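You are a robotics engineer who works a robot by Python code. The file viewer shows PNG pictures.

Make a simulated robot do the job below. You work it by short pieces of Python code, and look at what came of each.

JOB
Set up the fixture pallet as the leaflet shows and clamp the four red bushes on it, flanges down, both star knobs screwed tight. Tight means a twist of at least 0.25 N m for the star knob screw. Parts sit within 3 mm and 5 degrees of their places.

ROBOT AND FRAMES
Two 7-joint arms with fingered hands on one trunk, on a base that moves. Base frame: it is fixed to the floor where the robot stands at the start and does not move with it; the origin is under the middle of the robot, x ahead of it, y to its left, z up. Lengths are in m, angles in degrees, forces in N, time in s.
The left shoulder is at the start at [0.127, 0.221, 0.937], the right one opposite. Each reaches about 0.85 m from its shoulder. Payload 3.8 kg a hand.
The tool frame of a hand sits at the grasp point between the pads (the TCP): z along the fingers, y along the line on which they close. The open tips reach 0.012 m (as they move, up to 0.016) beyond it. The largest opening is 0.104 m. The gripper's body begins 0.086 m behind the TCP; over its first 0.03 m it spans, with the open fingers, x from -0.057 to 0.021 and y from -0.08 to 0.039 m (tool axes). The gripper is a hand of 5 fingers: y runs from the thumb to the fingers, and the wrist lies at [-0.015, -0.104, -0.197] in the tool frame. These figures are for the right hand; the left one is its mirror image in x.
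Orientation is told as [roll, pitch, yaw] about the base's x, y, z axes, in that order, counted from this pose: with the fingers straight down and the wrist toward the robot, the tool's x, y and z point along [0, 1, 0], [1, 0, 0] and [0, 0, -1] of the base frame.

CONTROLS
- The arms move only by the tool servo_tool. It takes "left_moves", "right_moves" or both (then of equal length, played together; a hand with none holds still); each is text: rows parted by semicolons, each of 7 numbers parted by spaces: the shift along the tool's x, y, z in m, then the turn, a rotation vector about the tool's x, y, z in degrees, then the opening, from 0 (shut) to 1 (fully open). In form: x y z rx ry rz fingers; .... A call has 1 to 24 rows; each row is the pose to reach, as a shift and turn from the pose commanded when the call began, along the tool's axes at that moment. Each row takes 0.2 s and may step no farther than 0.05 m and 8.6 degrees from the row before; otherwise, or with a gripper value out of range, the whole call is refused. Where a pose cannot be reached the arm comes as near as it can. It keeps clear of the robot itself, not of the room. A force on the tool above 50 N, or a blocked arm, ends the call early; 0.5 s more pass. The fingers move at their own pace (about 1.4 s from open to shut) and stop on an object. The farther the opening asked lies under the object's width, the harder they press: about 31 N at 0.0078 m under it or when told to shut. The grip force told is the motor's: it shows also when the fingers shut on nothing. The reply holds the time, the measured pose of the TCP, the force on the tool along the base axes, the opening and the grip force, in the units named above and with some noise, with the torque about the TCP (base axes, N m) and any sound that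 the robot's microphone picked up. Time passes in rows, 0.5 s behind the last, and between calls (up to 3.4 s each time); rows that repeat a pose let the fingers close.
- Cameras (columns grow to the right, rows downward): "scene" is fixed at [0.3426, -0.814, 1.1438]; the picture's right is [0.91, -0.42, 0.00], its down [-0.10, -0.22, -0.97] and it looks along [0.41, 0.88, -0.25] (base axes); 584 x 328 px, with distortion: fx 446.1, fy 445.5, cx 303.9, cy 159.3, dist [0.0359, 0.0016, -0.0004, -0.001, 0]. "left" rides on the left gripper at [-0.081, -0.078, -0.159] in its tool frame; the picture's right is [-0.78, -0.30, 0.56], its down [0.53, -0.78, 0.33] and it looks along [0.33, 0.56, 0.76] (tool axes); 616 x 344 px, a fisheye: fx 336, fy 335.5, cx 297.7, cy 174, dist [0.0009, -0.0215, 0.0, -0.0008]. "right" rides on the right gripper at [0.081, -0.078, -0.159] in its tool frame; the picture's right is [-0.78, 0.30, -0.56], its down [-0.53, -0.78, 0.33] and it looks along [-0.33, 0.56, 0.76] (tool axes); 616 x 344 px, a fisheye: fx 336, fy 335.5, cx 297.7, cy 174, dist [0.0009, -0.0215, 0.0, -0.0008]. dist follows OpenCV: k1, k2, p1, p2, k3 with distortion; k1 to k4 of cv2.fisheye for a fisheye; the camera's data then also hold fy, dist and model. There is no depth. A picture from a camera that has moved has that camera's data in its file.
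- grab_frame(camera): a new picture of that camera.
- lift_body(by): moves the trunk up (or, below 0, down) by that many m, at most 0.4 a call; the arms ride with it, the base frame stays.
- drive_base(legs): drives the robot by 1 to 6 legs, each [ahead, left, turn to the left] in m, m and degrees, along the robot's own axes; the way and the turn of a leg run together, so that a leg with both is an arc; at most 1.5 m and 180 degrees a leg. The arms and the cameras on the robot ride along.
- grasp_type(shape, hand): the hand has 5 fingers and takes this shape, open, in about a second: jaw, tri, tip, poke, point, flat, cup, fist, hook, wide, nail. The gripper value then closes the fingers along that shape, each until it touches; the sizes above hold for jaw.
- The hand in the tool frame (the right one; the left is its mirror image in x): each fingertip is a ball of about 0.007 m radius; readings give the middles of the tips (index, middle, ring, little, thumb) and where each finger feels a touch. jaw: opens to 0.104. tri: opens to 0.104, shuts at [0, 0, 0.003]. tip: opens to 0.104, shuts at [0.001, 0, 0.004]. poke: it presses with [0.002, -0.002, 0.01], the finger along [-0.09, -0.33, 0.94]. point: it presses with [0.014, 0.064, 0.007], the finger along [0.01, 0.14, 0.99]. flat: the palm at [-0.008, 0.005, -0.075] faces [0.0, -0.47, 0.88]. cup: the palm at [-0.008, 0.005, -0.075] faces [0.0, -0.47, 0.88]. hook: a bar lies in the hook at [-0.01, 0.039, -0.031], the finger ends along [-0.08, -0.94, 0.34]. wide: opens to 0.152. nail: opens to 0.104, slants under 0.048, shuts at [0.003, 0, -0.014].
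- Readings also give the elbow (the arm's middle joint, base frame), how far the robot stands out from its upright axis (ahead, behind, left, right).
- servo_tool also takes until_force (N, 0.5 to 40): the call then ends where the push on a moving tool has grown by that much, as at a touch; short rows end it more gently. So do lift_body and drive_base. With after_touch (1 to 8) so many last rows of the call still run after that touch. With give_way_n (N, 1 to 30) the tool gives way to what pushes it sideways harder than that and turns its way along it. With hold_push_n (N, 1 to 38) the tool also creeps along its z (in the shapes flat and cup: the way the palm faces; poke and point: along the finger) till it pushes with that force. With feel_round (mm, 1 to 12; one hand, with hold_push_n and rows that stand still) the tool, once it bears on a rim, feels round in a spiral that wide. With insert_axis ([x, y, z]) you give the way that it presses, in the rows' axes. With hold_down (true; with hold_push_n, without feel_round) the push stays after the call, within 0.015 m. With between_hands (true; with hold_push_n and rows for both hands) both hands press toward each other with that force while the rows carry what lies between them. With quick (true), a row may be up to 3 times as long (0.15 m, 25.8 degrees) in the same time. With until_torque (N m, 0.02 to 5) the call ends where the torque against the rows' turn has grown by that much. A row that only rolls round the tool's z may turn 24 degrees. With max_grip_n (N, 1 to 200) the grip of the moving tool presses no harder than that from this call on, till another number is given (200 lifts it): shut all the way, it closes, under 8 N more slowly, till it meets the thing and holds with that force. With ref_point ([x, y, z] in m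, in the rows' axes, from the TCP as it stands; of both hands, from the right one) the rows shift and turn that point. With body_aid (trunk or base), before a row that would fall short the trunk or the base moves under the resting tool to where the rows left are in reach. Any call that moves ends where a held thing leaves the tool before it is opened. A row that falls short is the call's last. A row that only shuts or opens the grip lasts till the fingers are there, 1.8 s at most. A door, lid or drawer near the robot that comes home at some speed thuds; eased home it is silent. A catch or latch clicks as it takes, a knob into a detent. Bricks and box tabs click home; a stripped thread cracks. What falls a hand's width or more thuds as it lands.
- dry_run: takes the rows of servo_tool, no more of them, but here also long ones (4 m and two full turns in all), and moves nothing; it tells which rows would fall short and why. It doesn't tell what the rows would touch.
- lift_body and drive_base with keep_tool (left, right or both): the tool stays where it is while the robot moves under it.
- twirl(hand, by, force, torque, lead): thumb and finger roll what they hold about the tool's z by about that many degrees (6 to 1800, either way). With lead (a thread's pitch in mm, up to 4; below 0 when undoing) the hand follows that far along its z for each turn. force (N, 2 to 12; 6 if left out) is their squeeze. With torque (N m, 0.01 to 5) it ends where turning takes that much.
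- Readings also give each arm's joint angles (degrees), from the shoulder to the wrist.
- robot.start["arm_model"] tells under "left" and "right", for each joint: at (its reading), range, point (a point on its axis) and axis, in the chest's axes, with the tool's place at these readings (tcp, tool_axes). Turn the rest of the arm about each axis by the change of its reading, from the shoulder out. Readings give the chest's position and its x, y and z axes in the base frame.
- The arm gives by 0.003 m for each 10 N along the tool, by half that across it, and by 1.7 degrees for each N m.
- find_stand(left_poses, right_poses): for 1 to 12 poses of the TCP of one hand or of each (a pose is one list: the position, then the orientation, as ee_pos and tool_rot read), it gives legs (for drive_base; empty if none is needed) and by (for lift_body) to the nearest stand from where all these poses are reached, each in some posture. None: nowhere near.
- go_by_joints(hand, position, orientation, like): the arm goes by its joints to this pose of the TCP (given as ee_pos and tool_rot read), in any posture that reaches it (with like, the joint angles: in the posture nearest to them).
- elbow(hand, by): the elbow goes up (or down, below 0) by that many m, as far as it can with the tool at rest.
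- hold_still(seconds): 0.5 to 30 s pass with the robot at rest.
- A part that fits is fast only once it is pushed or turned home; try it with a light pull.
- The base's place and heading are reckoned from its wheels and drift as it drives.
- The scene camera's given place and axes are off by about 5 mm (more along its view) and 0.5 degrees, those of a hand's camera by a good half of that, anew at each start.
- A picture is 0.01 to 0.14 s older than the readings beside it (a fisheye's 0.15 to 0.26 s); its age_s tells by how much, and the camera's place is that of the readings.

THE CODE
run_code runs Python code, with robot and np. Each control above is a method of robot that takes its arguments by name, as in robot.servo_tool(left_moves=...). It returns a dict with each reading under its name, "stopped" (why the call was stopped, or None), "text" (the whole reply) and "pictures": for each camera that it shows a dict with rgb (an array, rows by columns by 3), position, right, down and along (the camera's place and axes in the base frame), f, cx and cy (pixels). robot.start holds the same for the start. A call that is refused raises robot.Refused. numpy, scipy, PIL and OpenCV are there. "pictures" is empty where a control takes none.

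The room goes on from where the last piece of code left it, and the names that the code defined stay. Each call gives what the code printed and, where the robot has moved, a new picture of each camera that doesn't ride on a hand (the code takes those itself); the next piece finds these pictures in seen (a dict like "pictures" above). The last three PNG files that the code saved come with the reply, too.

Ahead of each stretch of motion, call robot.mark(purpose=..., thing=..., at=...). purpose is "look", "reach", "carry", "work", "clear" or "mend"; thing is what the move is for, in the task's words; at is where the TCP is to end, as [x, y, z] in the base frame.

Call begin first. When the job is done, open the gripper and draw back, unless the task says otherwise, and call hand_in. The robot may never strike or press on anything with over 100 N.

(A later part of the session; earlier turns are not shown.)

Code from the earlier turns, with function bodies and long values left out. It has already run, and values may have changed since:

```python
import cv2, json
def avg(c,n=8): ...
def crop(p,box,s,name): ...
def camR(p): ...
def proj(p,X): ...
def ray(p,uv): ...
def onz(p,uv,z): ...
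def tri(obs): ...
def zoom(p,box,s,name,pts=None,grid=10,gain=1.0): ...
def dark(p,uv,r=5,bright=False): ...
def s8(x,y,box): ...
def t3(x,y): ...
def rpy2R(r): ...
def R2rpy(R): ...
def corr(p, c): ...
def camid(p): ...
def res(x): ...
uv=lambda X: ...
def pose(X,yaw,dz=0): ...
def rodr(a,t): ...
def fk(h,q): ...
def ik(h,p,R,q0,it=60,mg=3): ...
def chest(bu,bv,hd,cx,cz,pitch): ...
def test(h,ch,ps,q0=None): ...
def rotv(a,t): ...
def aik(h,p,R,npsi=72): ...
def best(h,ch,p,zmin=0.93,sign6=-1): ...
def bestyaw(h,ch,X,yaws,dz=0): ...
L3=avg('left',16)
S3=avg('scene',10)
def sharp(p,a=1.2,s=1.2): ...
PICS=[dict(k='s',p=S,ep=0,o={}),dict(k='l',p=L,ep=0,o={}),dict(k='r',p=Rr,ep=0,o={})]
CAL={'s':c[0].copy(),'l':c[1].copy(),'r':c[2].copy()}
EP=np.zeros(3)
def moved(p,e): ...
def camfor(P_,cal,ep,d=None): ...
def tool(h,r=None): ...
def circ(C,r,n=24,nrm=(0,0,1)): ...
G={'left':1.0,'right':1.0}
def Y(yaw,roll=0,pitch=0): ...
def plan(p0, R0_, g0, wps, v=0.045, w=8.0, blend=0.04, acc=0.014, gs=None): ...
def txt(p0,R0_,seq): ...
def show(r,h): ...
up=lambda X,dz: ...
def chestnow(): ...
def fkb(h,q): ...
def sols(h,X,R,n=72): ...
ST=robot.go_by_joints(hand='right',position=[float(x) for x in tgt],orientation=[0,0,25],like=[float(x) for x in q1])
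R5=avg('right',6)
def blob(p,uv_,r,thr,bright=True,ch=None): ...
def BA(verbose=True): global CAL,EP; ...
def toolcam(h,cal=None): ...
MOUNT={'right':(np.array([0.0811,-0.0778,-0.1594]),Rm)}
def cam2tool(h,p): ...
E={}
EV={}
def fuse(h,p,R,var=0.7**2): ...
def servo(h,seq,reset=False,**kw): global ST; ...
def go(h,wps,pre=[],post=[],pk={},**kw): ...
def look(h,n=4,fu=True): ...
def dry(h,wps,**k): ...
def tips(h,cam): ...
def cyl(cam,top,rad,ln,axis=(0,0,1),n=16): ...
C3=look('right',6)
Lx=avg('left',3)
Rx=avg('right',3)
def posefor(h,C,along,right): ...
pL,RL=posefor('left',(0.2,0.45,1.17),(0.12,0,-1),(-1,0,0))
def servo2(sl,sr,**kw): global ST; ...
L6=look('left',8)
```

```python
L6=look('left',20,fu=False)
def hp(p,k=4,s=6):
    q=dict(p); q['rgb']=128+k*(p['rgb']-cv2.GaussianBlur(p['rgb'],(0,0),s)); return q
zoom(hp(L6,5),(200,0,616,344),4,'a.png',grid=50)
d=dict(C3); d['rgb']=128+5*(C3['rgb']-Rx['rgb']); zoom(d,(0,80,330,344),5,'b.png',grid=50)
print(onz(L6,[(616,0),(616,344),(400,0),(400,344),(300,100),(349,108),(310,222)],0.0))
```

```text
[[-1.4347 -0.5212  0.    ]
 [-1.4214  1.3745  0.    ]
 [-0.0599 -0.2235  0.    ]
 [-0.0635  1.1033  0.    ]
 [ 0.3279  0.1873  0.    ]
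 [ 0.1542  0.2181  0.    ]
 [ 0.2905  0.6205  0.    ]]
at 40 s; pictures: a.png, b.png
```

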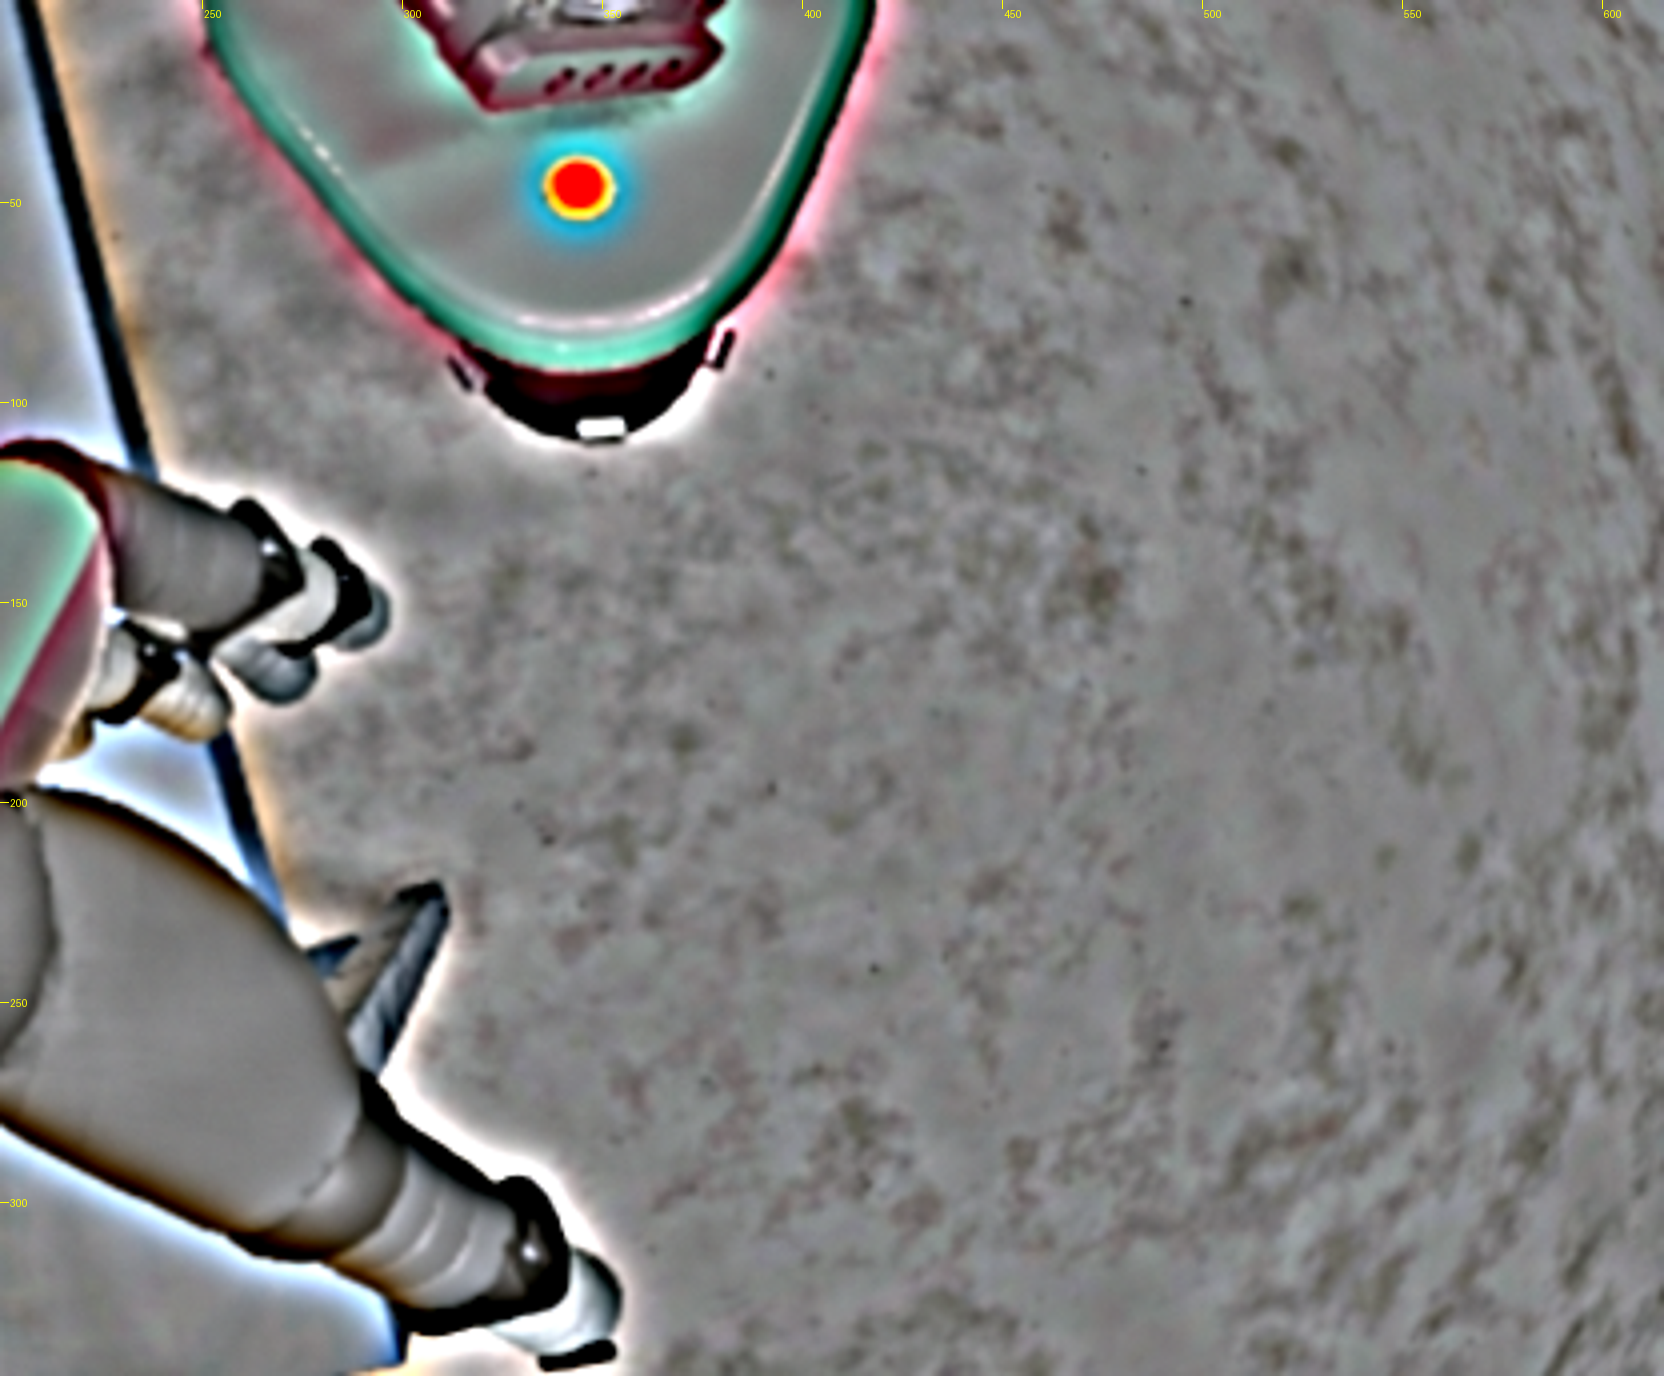

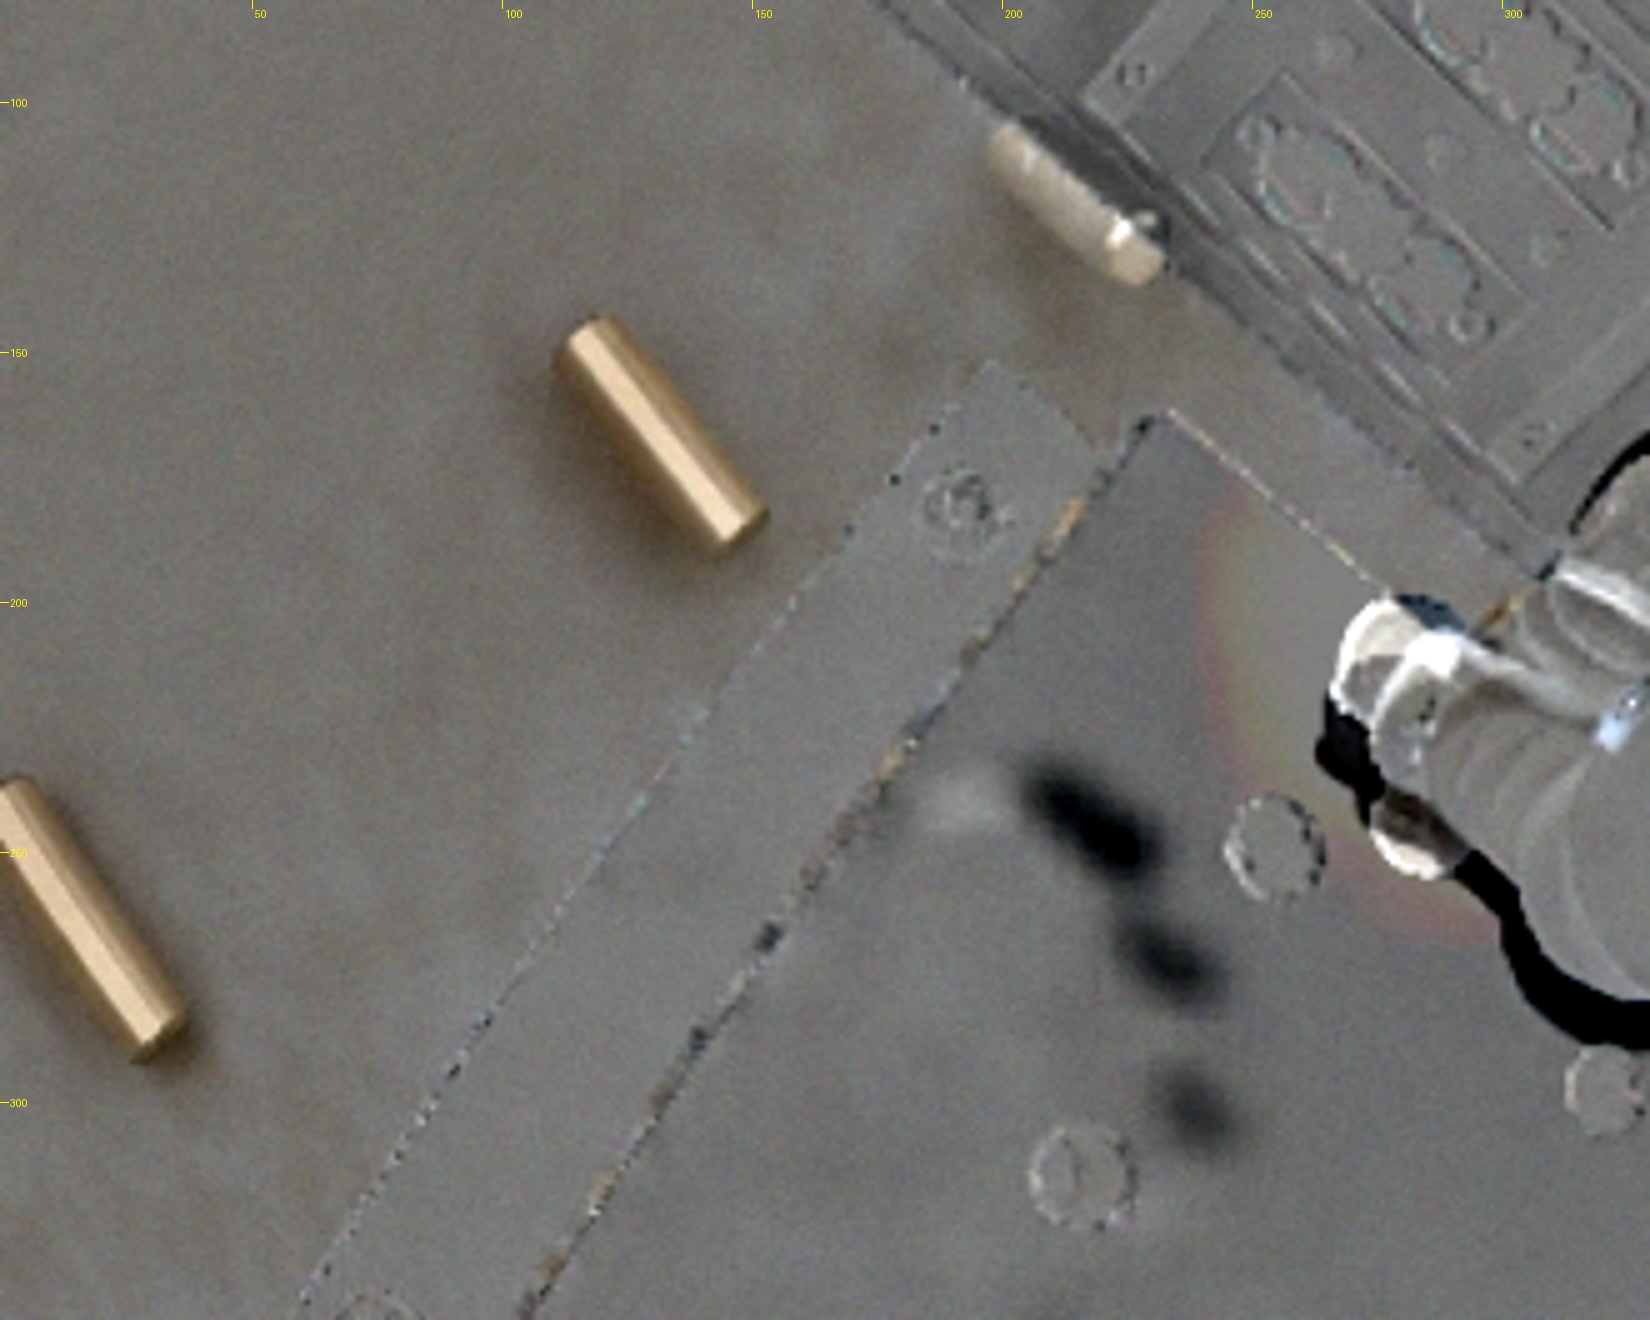

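```python
Sy=avg('scene',12)
d=dict(Sy); d['rgb']=128+6*(Sy['rgb']*S3['rgb'][200:,400:].mean()/Sy['rgb'][200:,400:].mean()-S3['rgb']); zoom(d,(0,0,584,328),3,'a.png',grid=50)
zoom(L6,(290,50,410,130),14,'b.png',gain=1.2)
d=dict(Lx); d['rgb']=128+6*(Lx['rgb']*L3['rgb'][:100,:300].mean()/Lx['rgb'][:100,:300].mean()-L3['rgb']); zoom(d,(0,0,616,344),2,'c.png',grid=50)
```

```text
at 40 s; pictures: a.png, b.png, c.png
```

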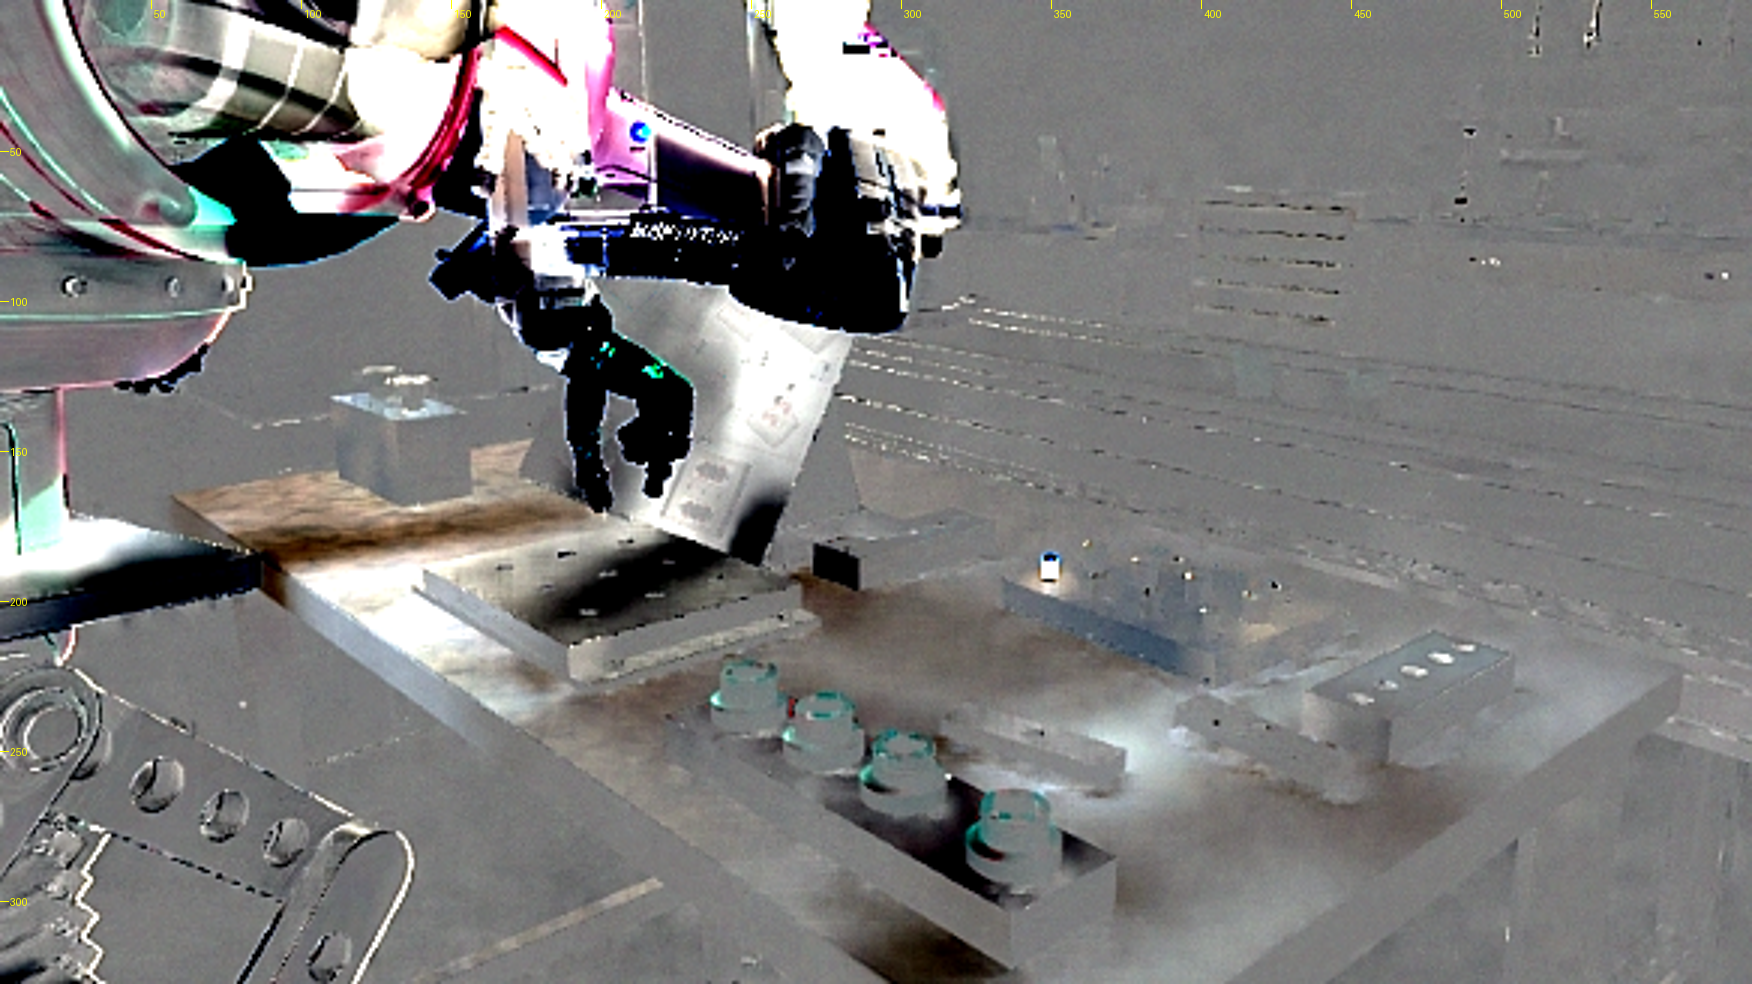

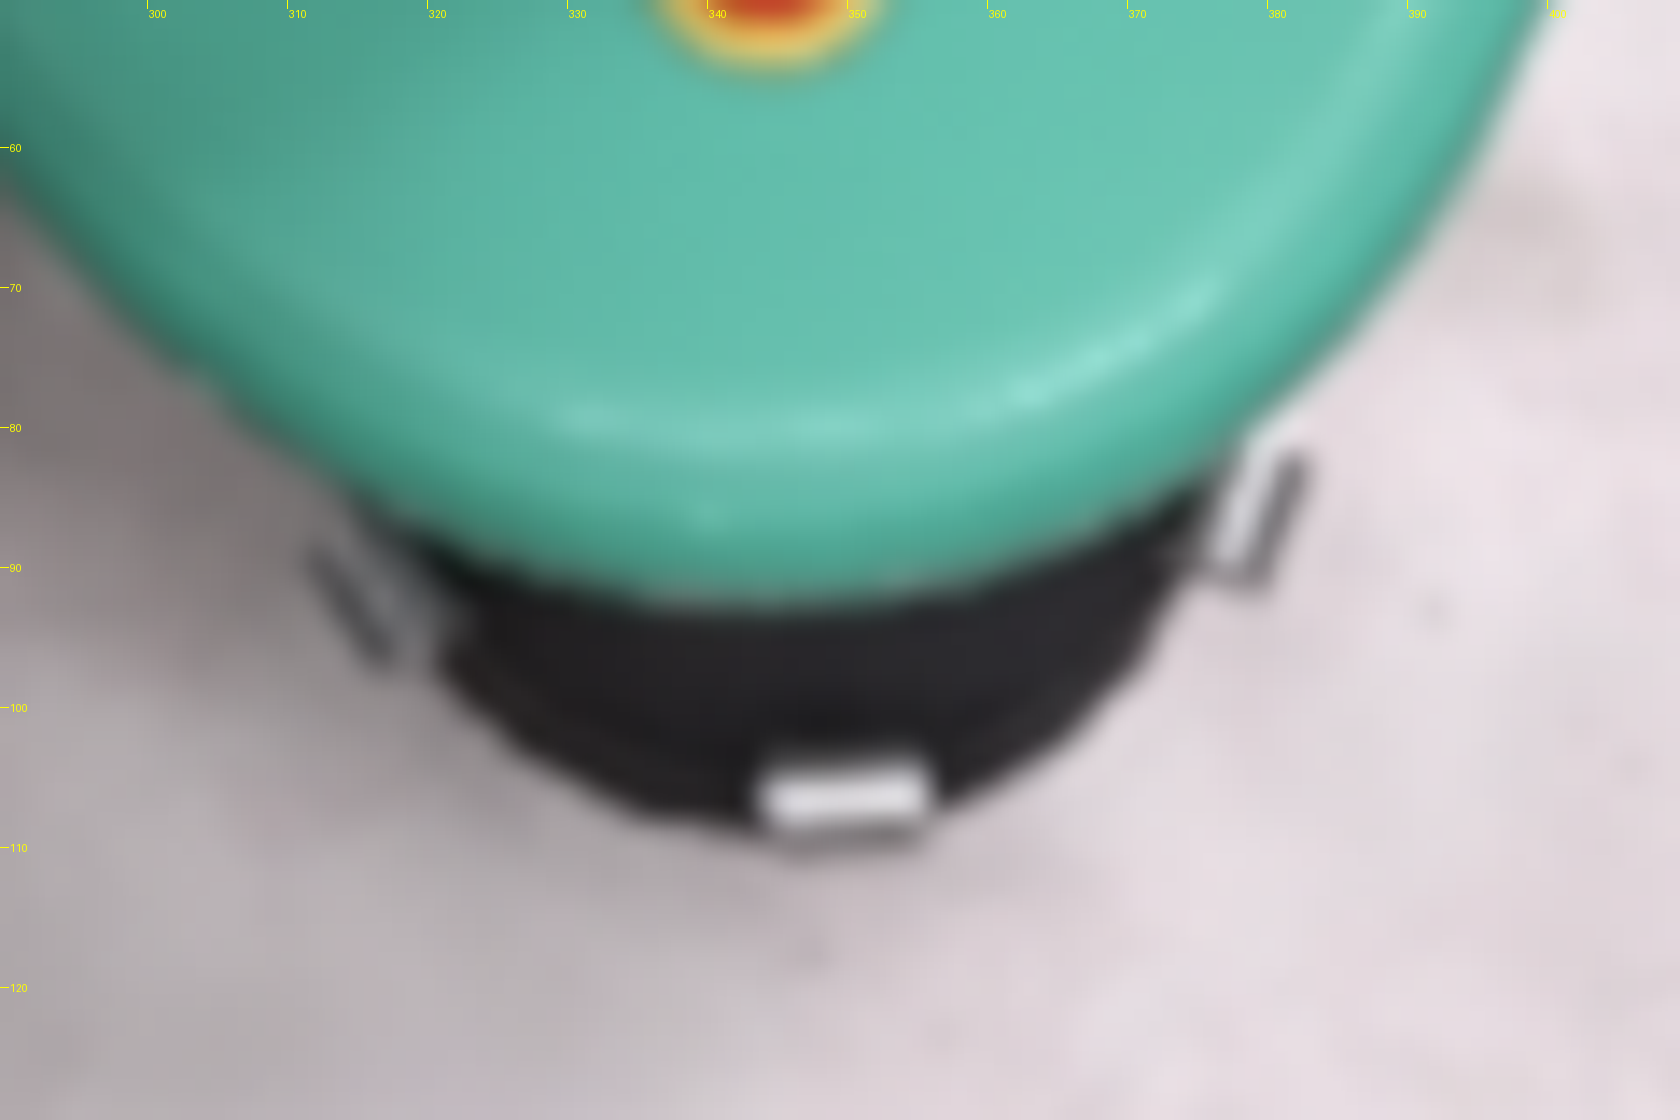

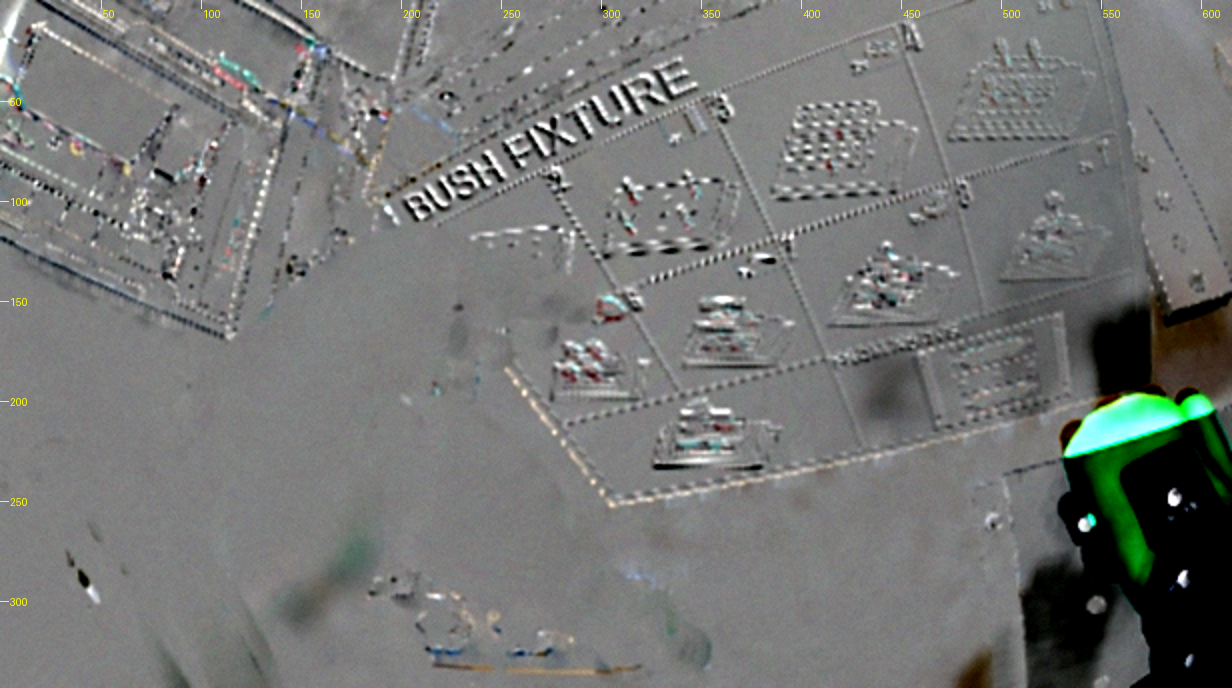

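```python
Sc=camfor(PICS[0],CAL,EP,PICS[0]['d'])
X=onz(Sc,(249,320),0.006)[0]; print(X,uv(X),np.linalg.norm(X-Sc['position']))
a=zoom(Sy,(225,300,275,328),16,'a.png'); b=zoom(S3,(225,300,275,328),16,'b.png')
d=dict(Sy); d['rgb']=128+4*(Sy['rgb']-S3['rgb']); zoom(d,(225,300,275,328),16,'c.png')
```

```text
[0.869  0.8044 0.006 ] [1.068  0.5114 0.006 ] 2.0433102946313064
at 40 s; pictures: a.png, b.png, c.png
```

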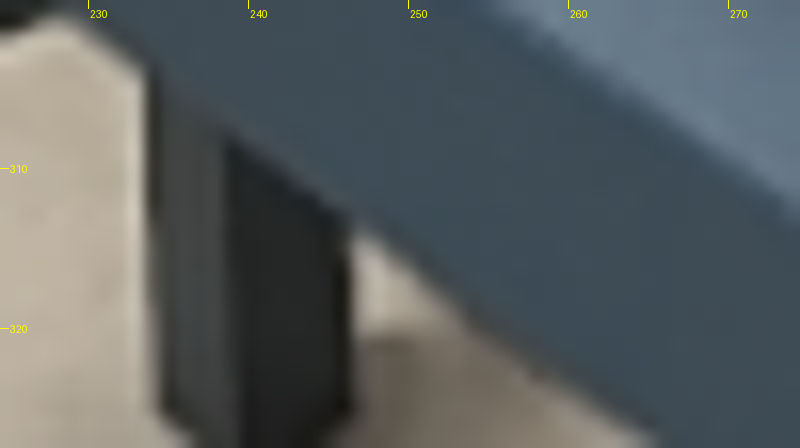

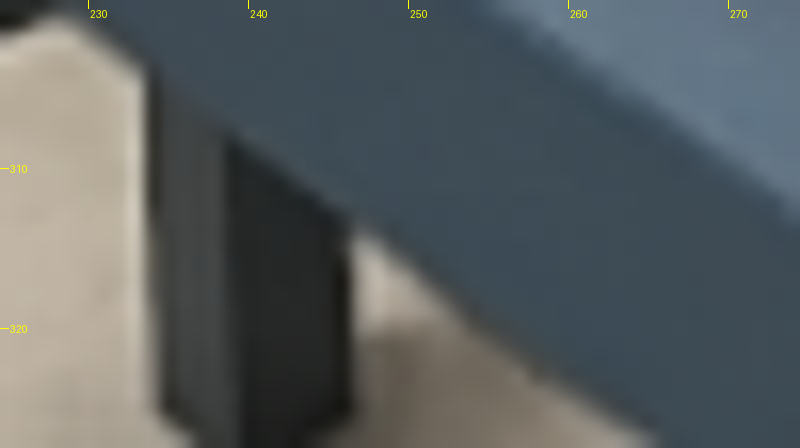

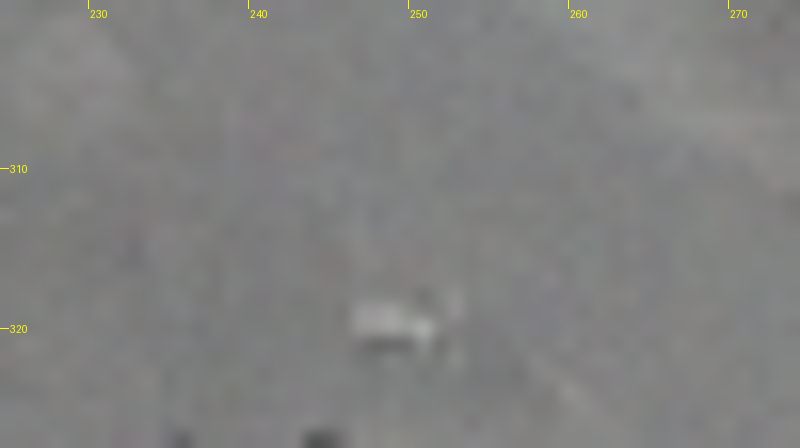

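```python
g=L6['rgb'].mean(2); dog=cv2.GaussianBlur(g,(0,0),0.8)-cv2.GaussianBlur(g,(0,0),2.5)
d=dict(L6); d['rgb']=np.repeat((128+14*dog)[...,None],3,2)
zoom(d,(210,0,616,172),4.5,'a.png',grid=50); zoom(d,(210,172,616,344),4.5,'b.png',grid=50)
```

```text
at 40 s; pictures: a.png, b.png
```

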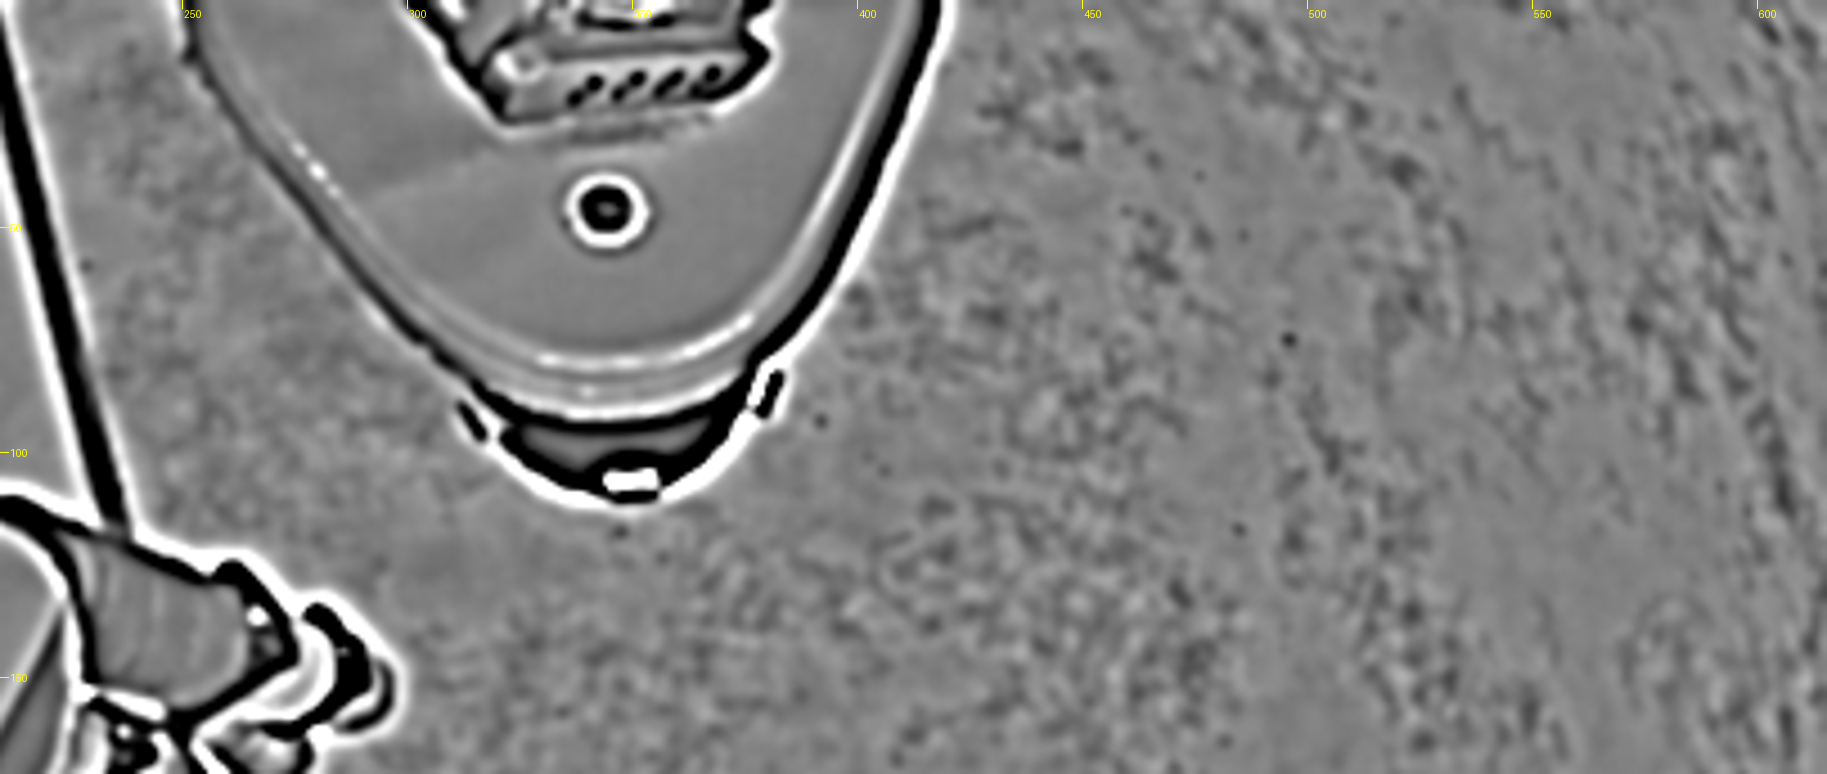

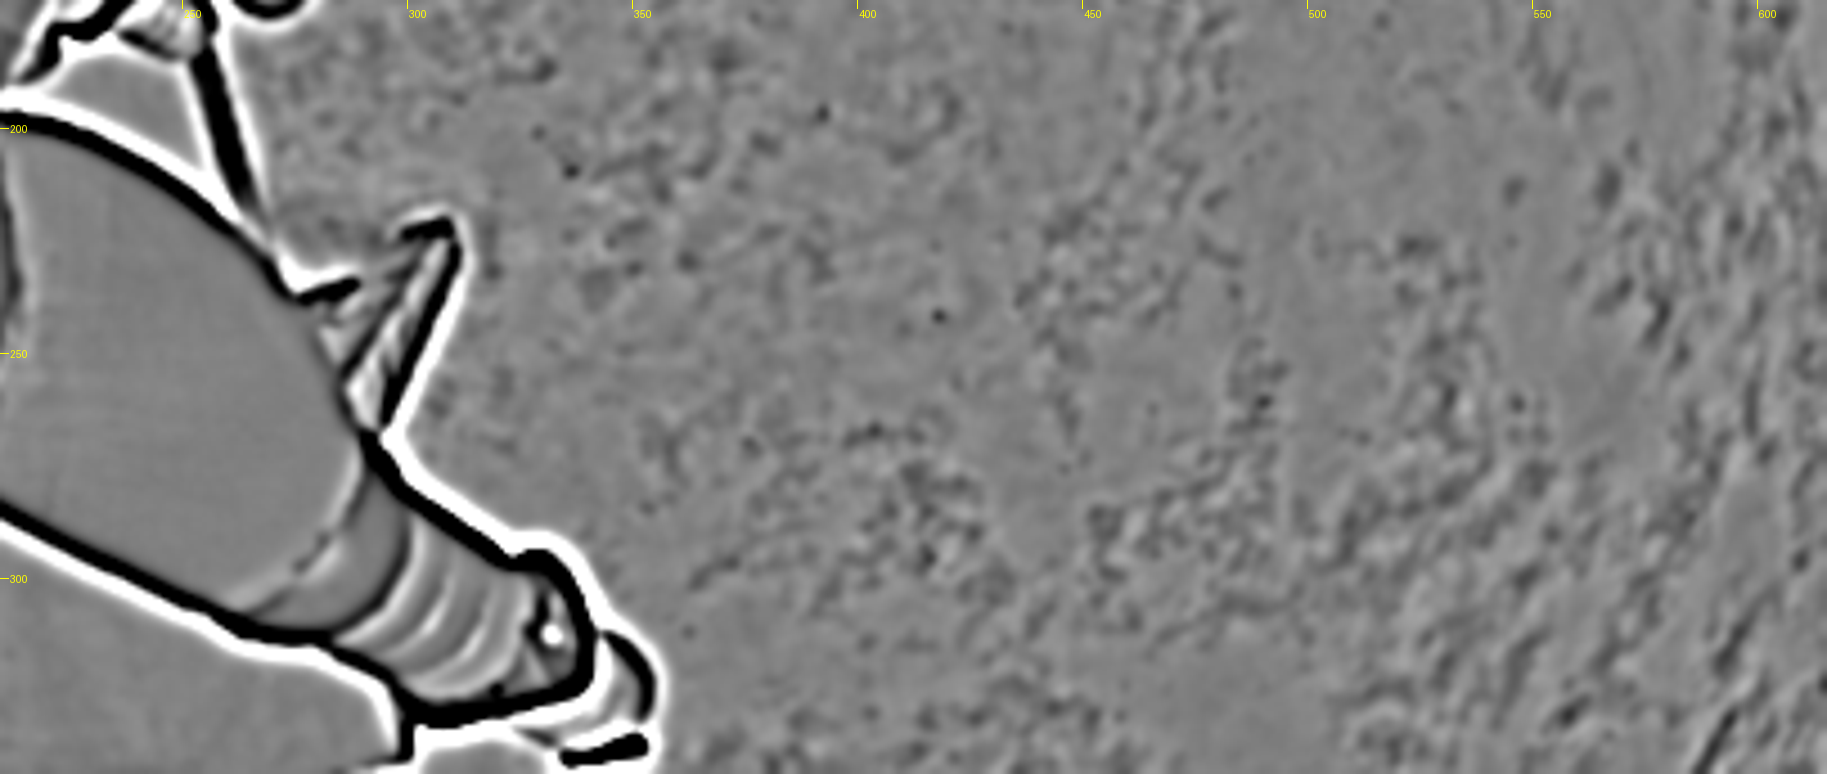

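```python
mk=np.ones((344,616),np.uint8); cv2.fillPoly(mk,[np.array([(0,225),(60,225),(135,150),(200,106),(300,135),(300,170),(255,200),(310,280),(360,320),(360,344),(0,344)])],0)
MASK={'left':mk,'right':mk[:,::-1].copy()}
def camat(h,p,R):
    q=dict(R5); q['position']=p+R@MOUNT[h][0]; q['right'],q['down'],q['along']=MOUNT[h][1]@R.T; return q
def vis(h,p,R,X):
    c_=camat(h,p,R); u=proj(c_,X); ok=(u[:,0]>3)&(u[:,0]<612)&(u[:,1]>3)&(u[:,1]<340)&((X-c_['position'])@c_['along']>0)
    ok[ok]=MASK[h][u[ok,1].astype(int),u[ok,0].astype(int)]>0; return ok
gx,gy=np.meshgrid(np.arange(-1,1.6,.05),np.arange(-1,1.6,.05)); FL=np.c_[gx.ravel(),gy.ravel(),np.zeros(gx.size)]
dist=np.hypot(FL[:,0]-.22,FL[:,1]-.29); wgt=np.exp(-dist**2/(2*.55**2))*((FL[:,0]>0.3)|(FL[:,1]<0.15))*(np.hypot(FL[:,0]-.187,FL[:,1]+.07)>.2)*(FL[:,0]>0.15)
rng=np.random.default_rng(0); out=[]; qn=np.array(ST['left_joint angles'])
for i in range(2500):
    p=rng.uniform([-0.1,0.35,0.48],[0.15,0.6,0.62]); o_=rng.uniform([-40,-35,-70],[40,35,40]); R=rpy2R(o_)
    if (p+R@MOUNT['left'][0])[2]>0.74: continue
    out.append((wgt[vis('left',p,R,FL)].sum()/wgt.sum(),p,o_))
out.sort(key=lambda t:-t[0]); k=0
for s,p,o_ in out:
    cp,cR=chestnow(); r_=aik('left',cR.T@(p-cp),cR.T@rpy2R(o_),36)
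    if r_ is None or r_[2][r_[0][:,5]<0].max()<12: continue
    print(round(s,2),p.round(3),o_.round()); k+=1
    if k<4: dry('left',[(np.array([0.05,0.52,0.9]),None,None),(p,rpy2R(o_),None)])
    if k>6: break
```

```text
0.81 [0.018 0.398 0.542] [-38.  15.  39.]
21 every row is in reach
0.75 [-0.07   0.362  0.57 ] [-24. -10.  31.]
20 left hand would fall short: row 18, 19, 20 (row 18: joint 2, 3 at its end (1 is at the shoulder); short by 0.028 m and 7.0 degrees; another posture of the arm reaches the last pose; with body_aid the robot looks for a place from which the rows are in reach)
0.74 [0.093 0.415 0.552] [-25.   3.  35.]
20 every row is in reach
0.74 [-0.025  0.452  0.609] [  9. -24.  -3.]
0.73 [0.143 0.352 0.515] [-33.  -4.  23.]
0.73 [0.089 0.386 0.55 ] [-38.  11.   5.]
0.73 [0.143 0.373 0.53 ] [-30.  -4.  34.]
at 40 s; pictures: scene
```

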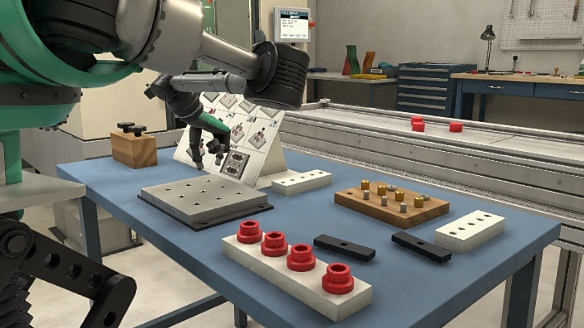

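```python
p=np.array([0.018,0.41,0.55]); R=rpy2R([-36,14,37])
robot.mark(purpose="mend",thing="the fallen steel dowel pin (look for it)",at=[float(x) for x in p])
go('left',[(np.array([0.05,0.52,0.9]),None,None),(p,R,None)],pk=dict(blend=0.1))
L7=look('left',16); zoom(L7,(0,0,616,344),3,'a.png',grid=50,gain=1.2)
def dogimg(P_,k=10):
    g=P_['rgb'].mean(2); dog=cv2.GaussianBlur(g,(0,0),0.8)-cv2.GaussianBlur(g,(0,0),2.5)
    d=dict(P_); d['rgb']=np.repeat((128+k*dog)[...,None],3,2); return d
zoom(dogimg(L7),(0,0,616,344),3,'b.png',grid=50)
```

```text
t 45.8 left [0.0177 0.4112 0.5504] [-36.2, 13.9, 36.9] F [0.6, 0.6, -0.1] T [-0.01, 0.01, -0.03] gap 0.1038 grip 0.0 q [-5.8, 49.0, -32.8, 26.7, 155.1, -60.2, -79.5] stopped: None
    left joints allow a turn about the tool's z of: [0.0, -40.0]
    meas-aim mm [-0.3  1.2  0.4] deg [-0.1  -0.2  -0.05]
at 46 s; pictures: scene, a.png, b.png
```

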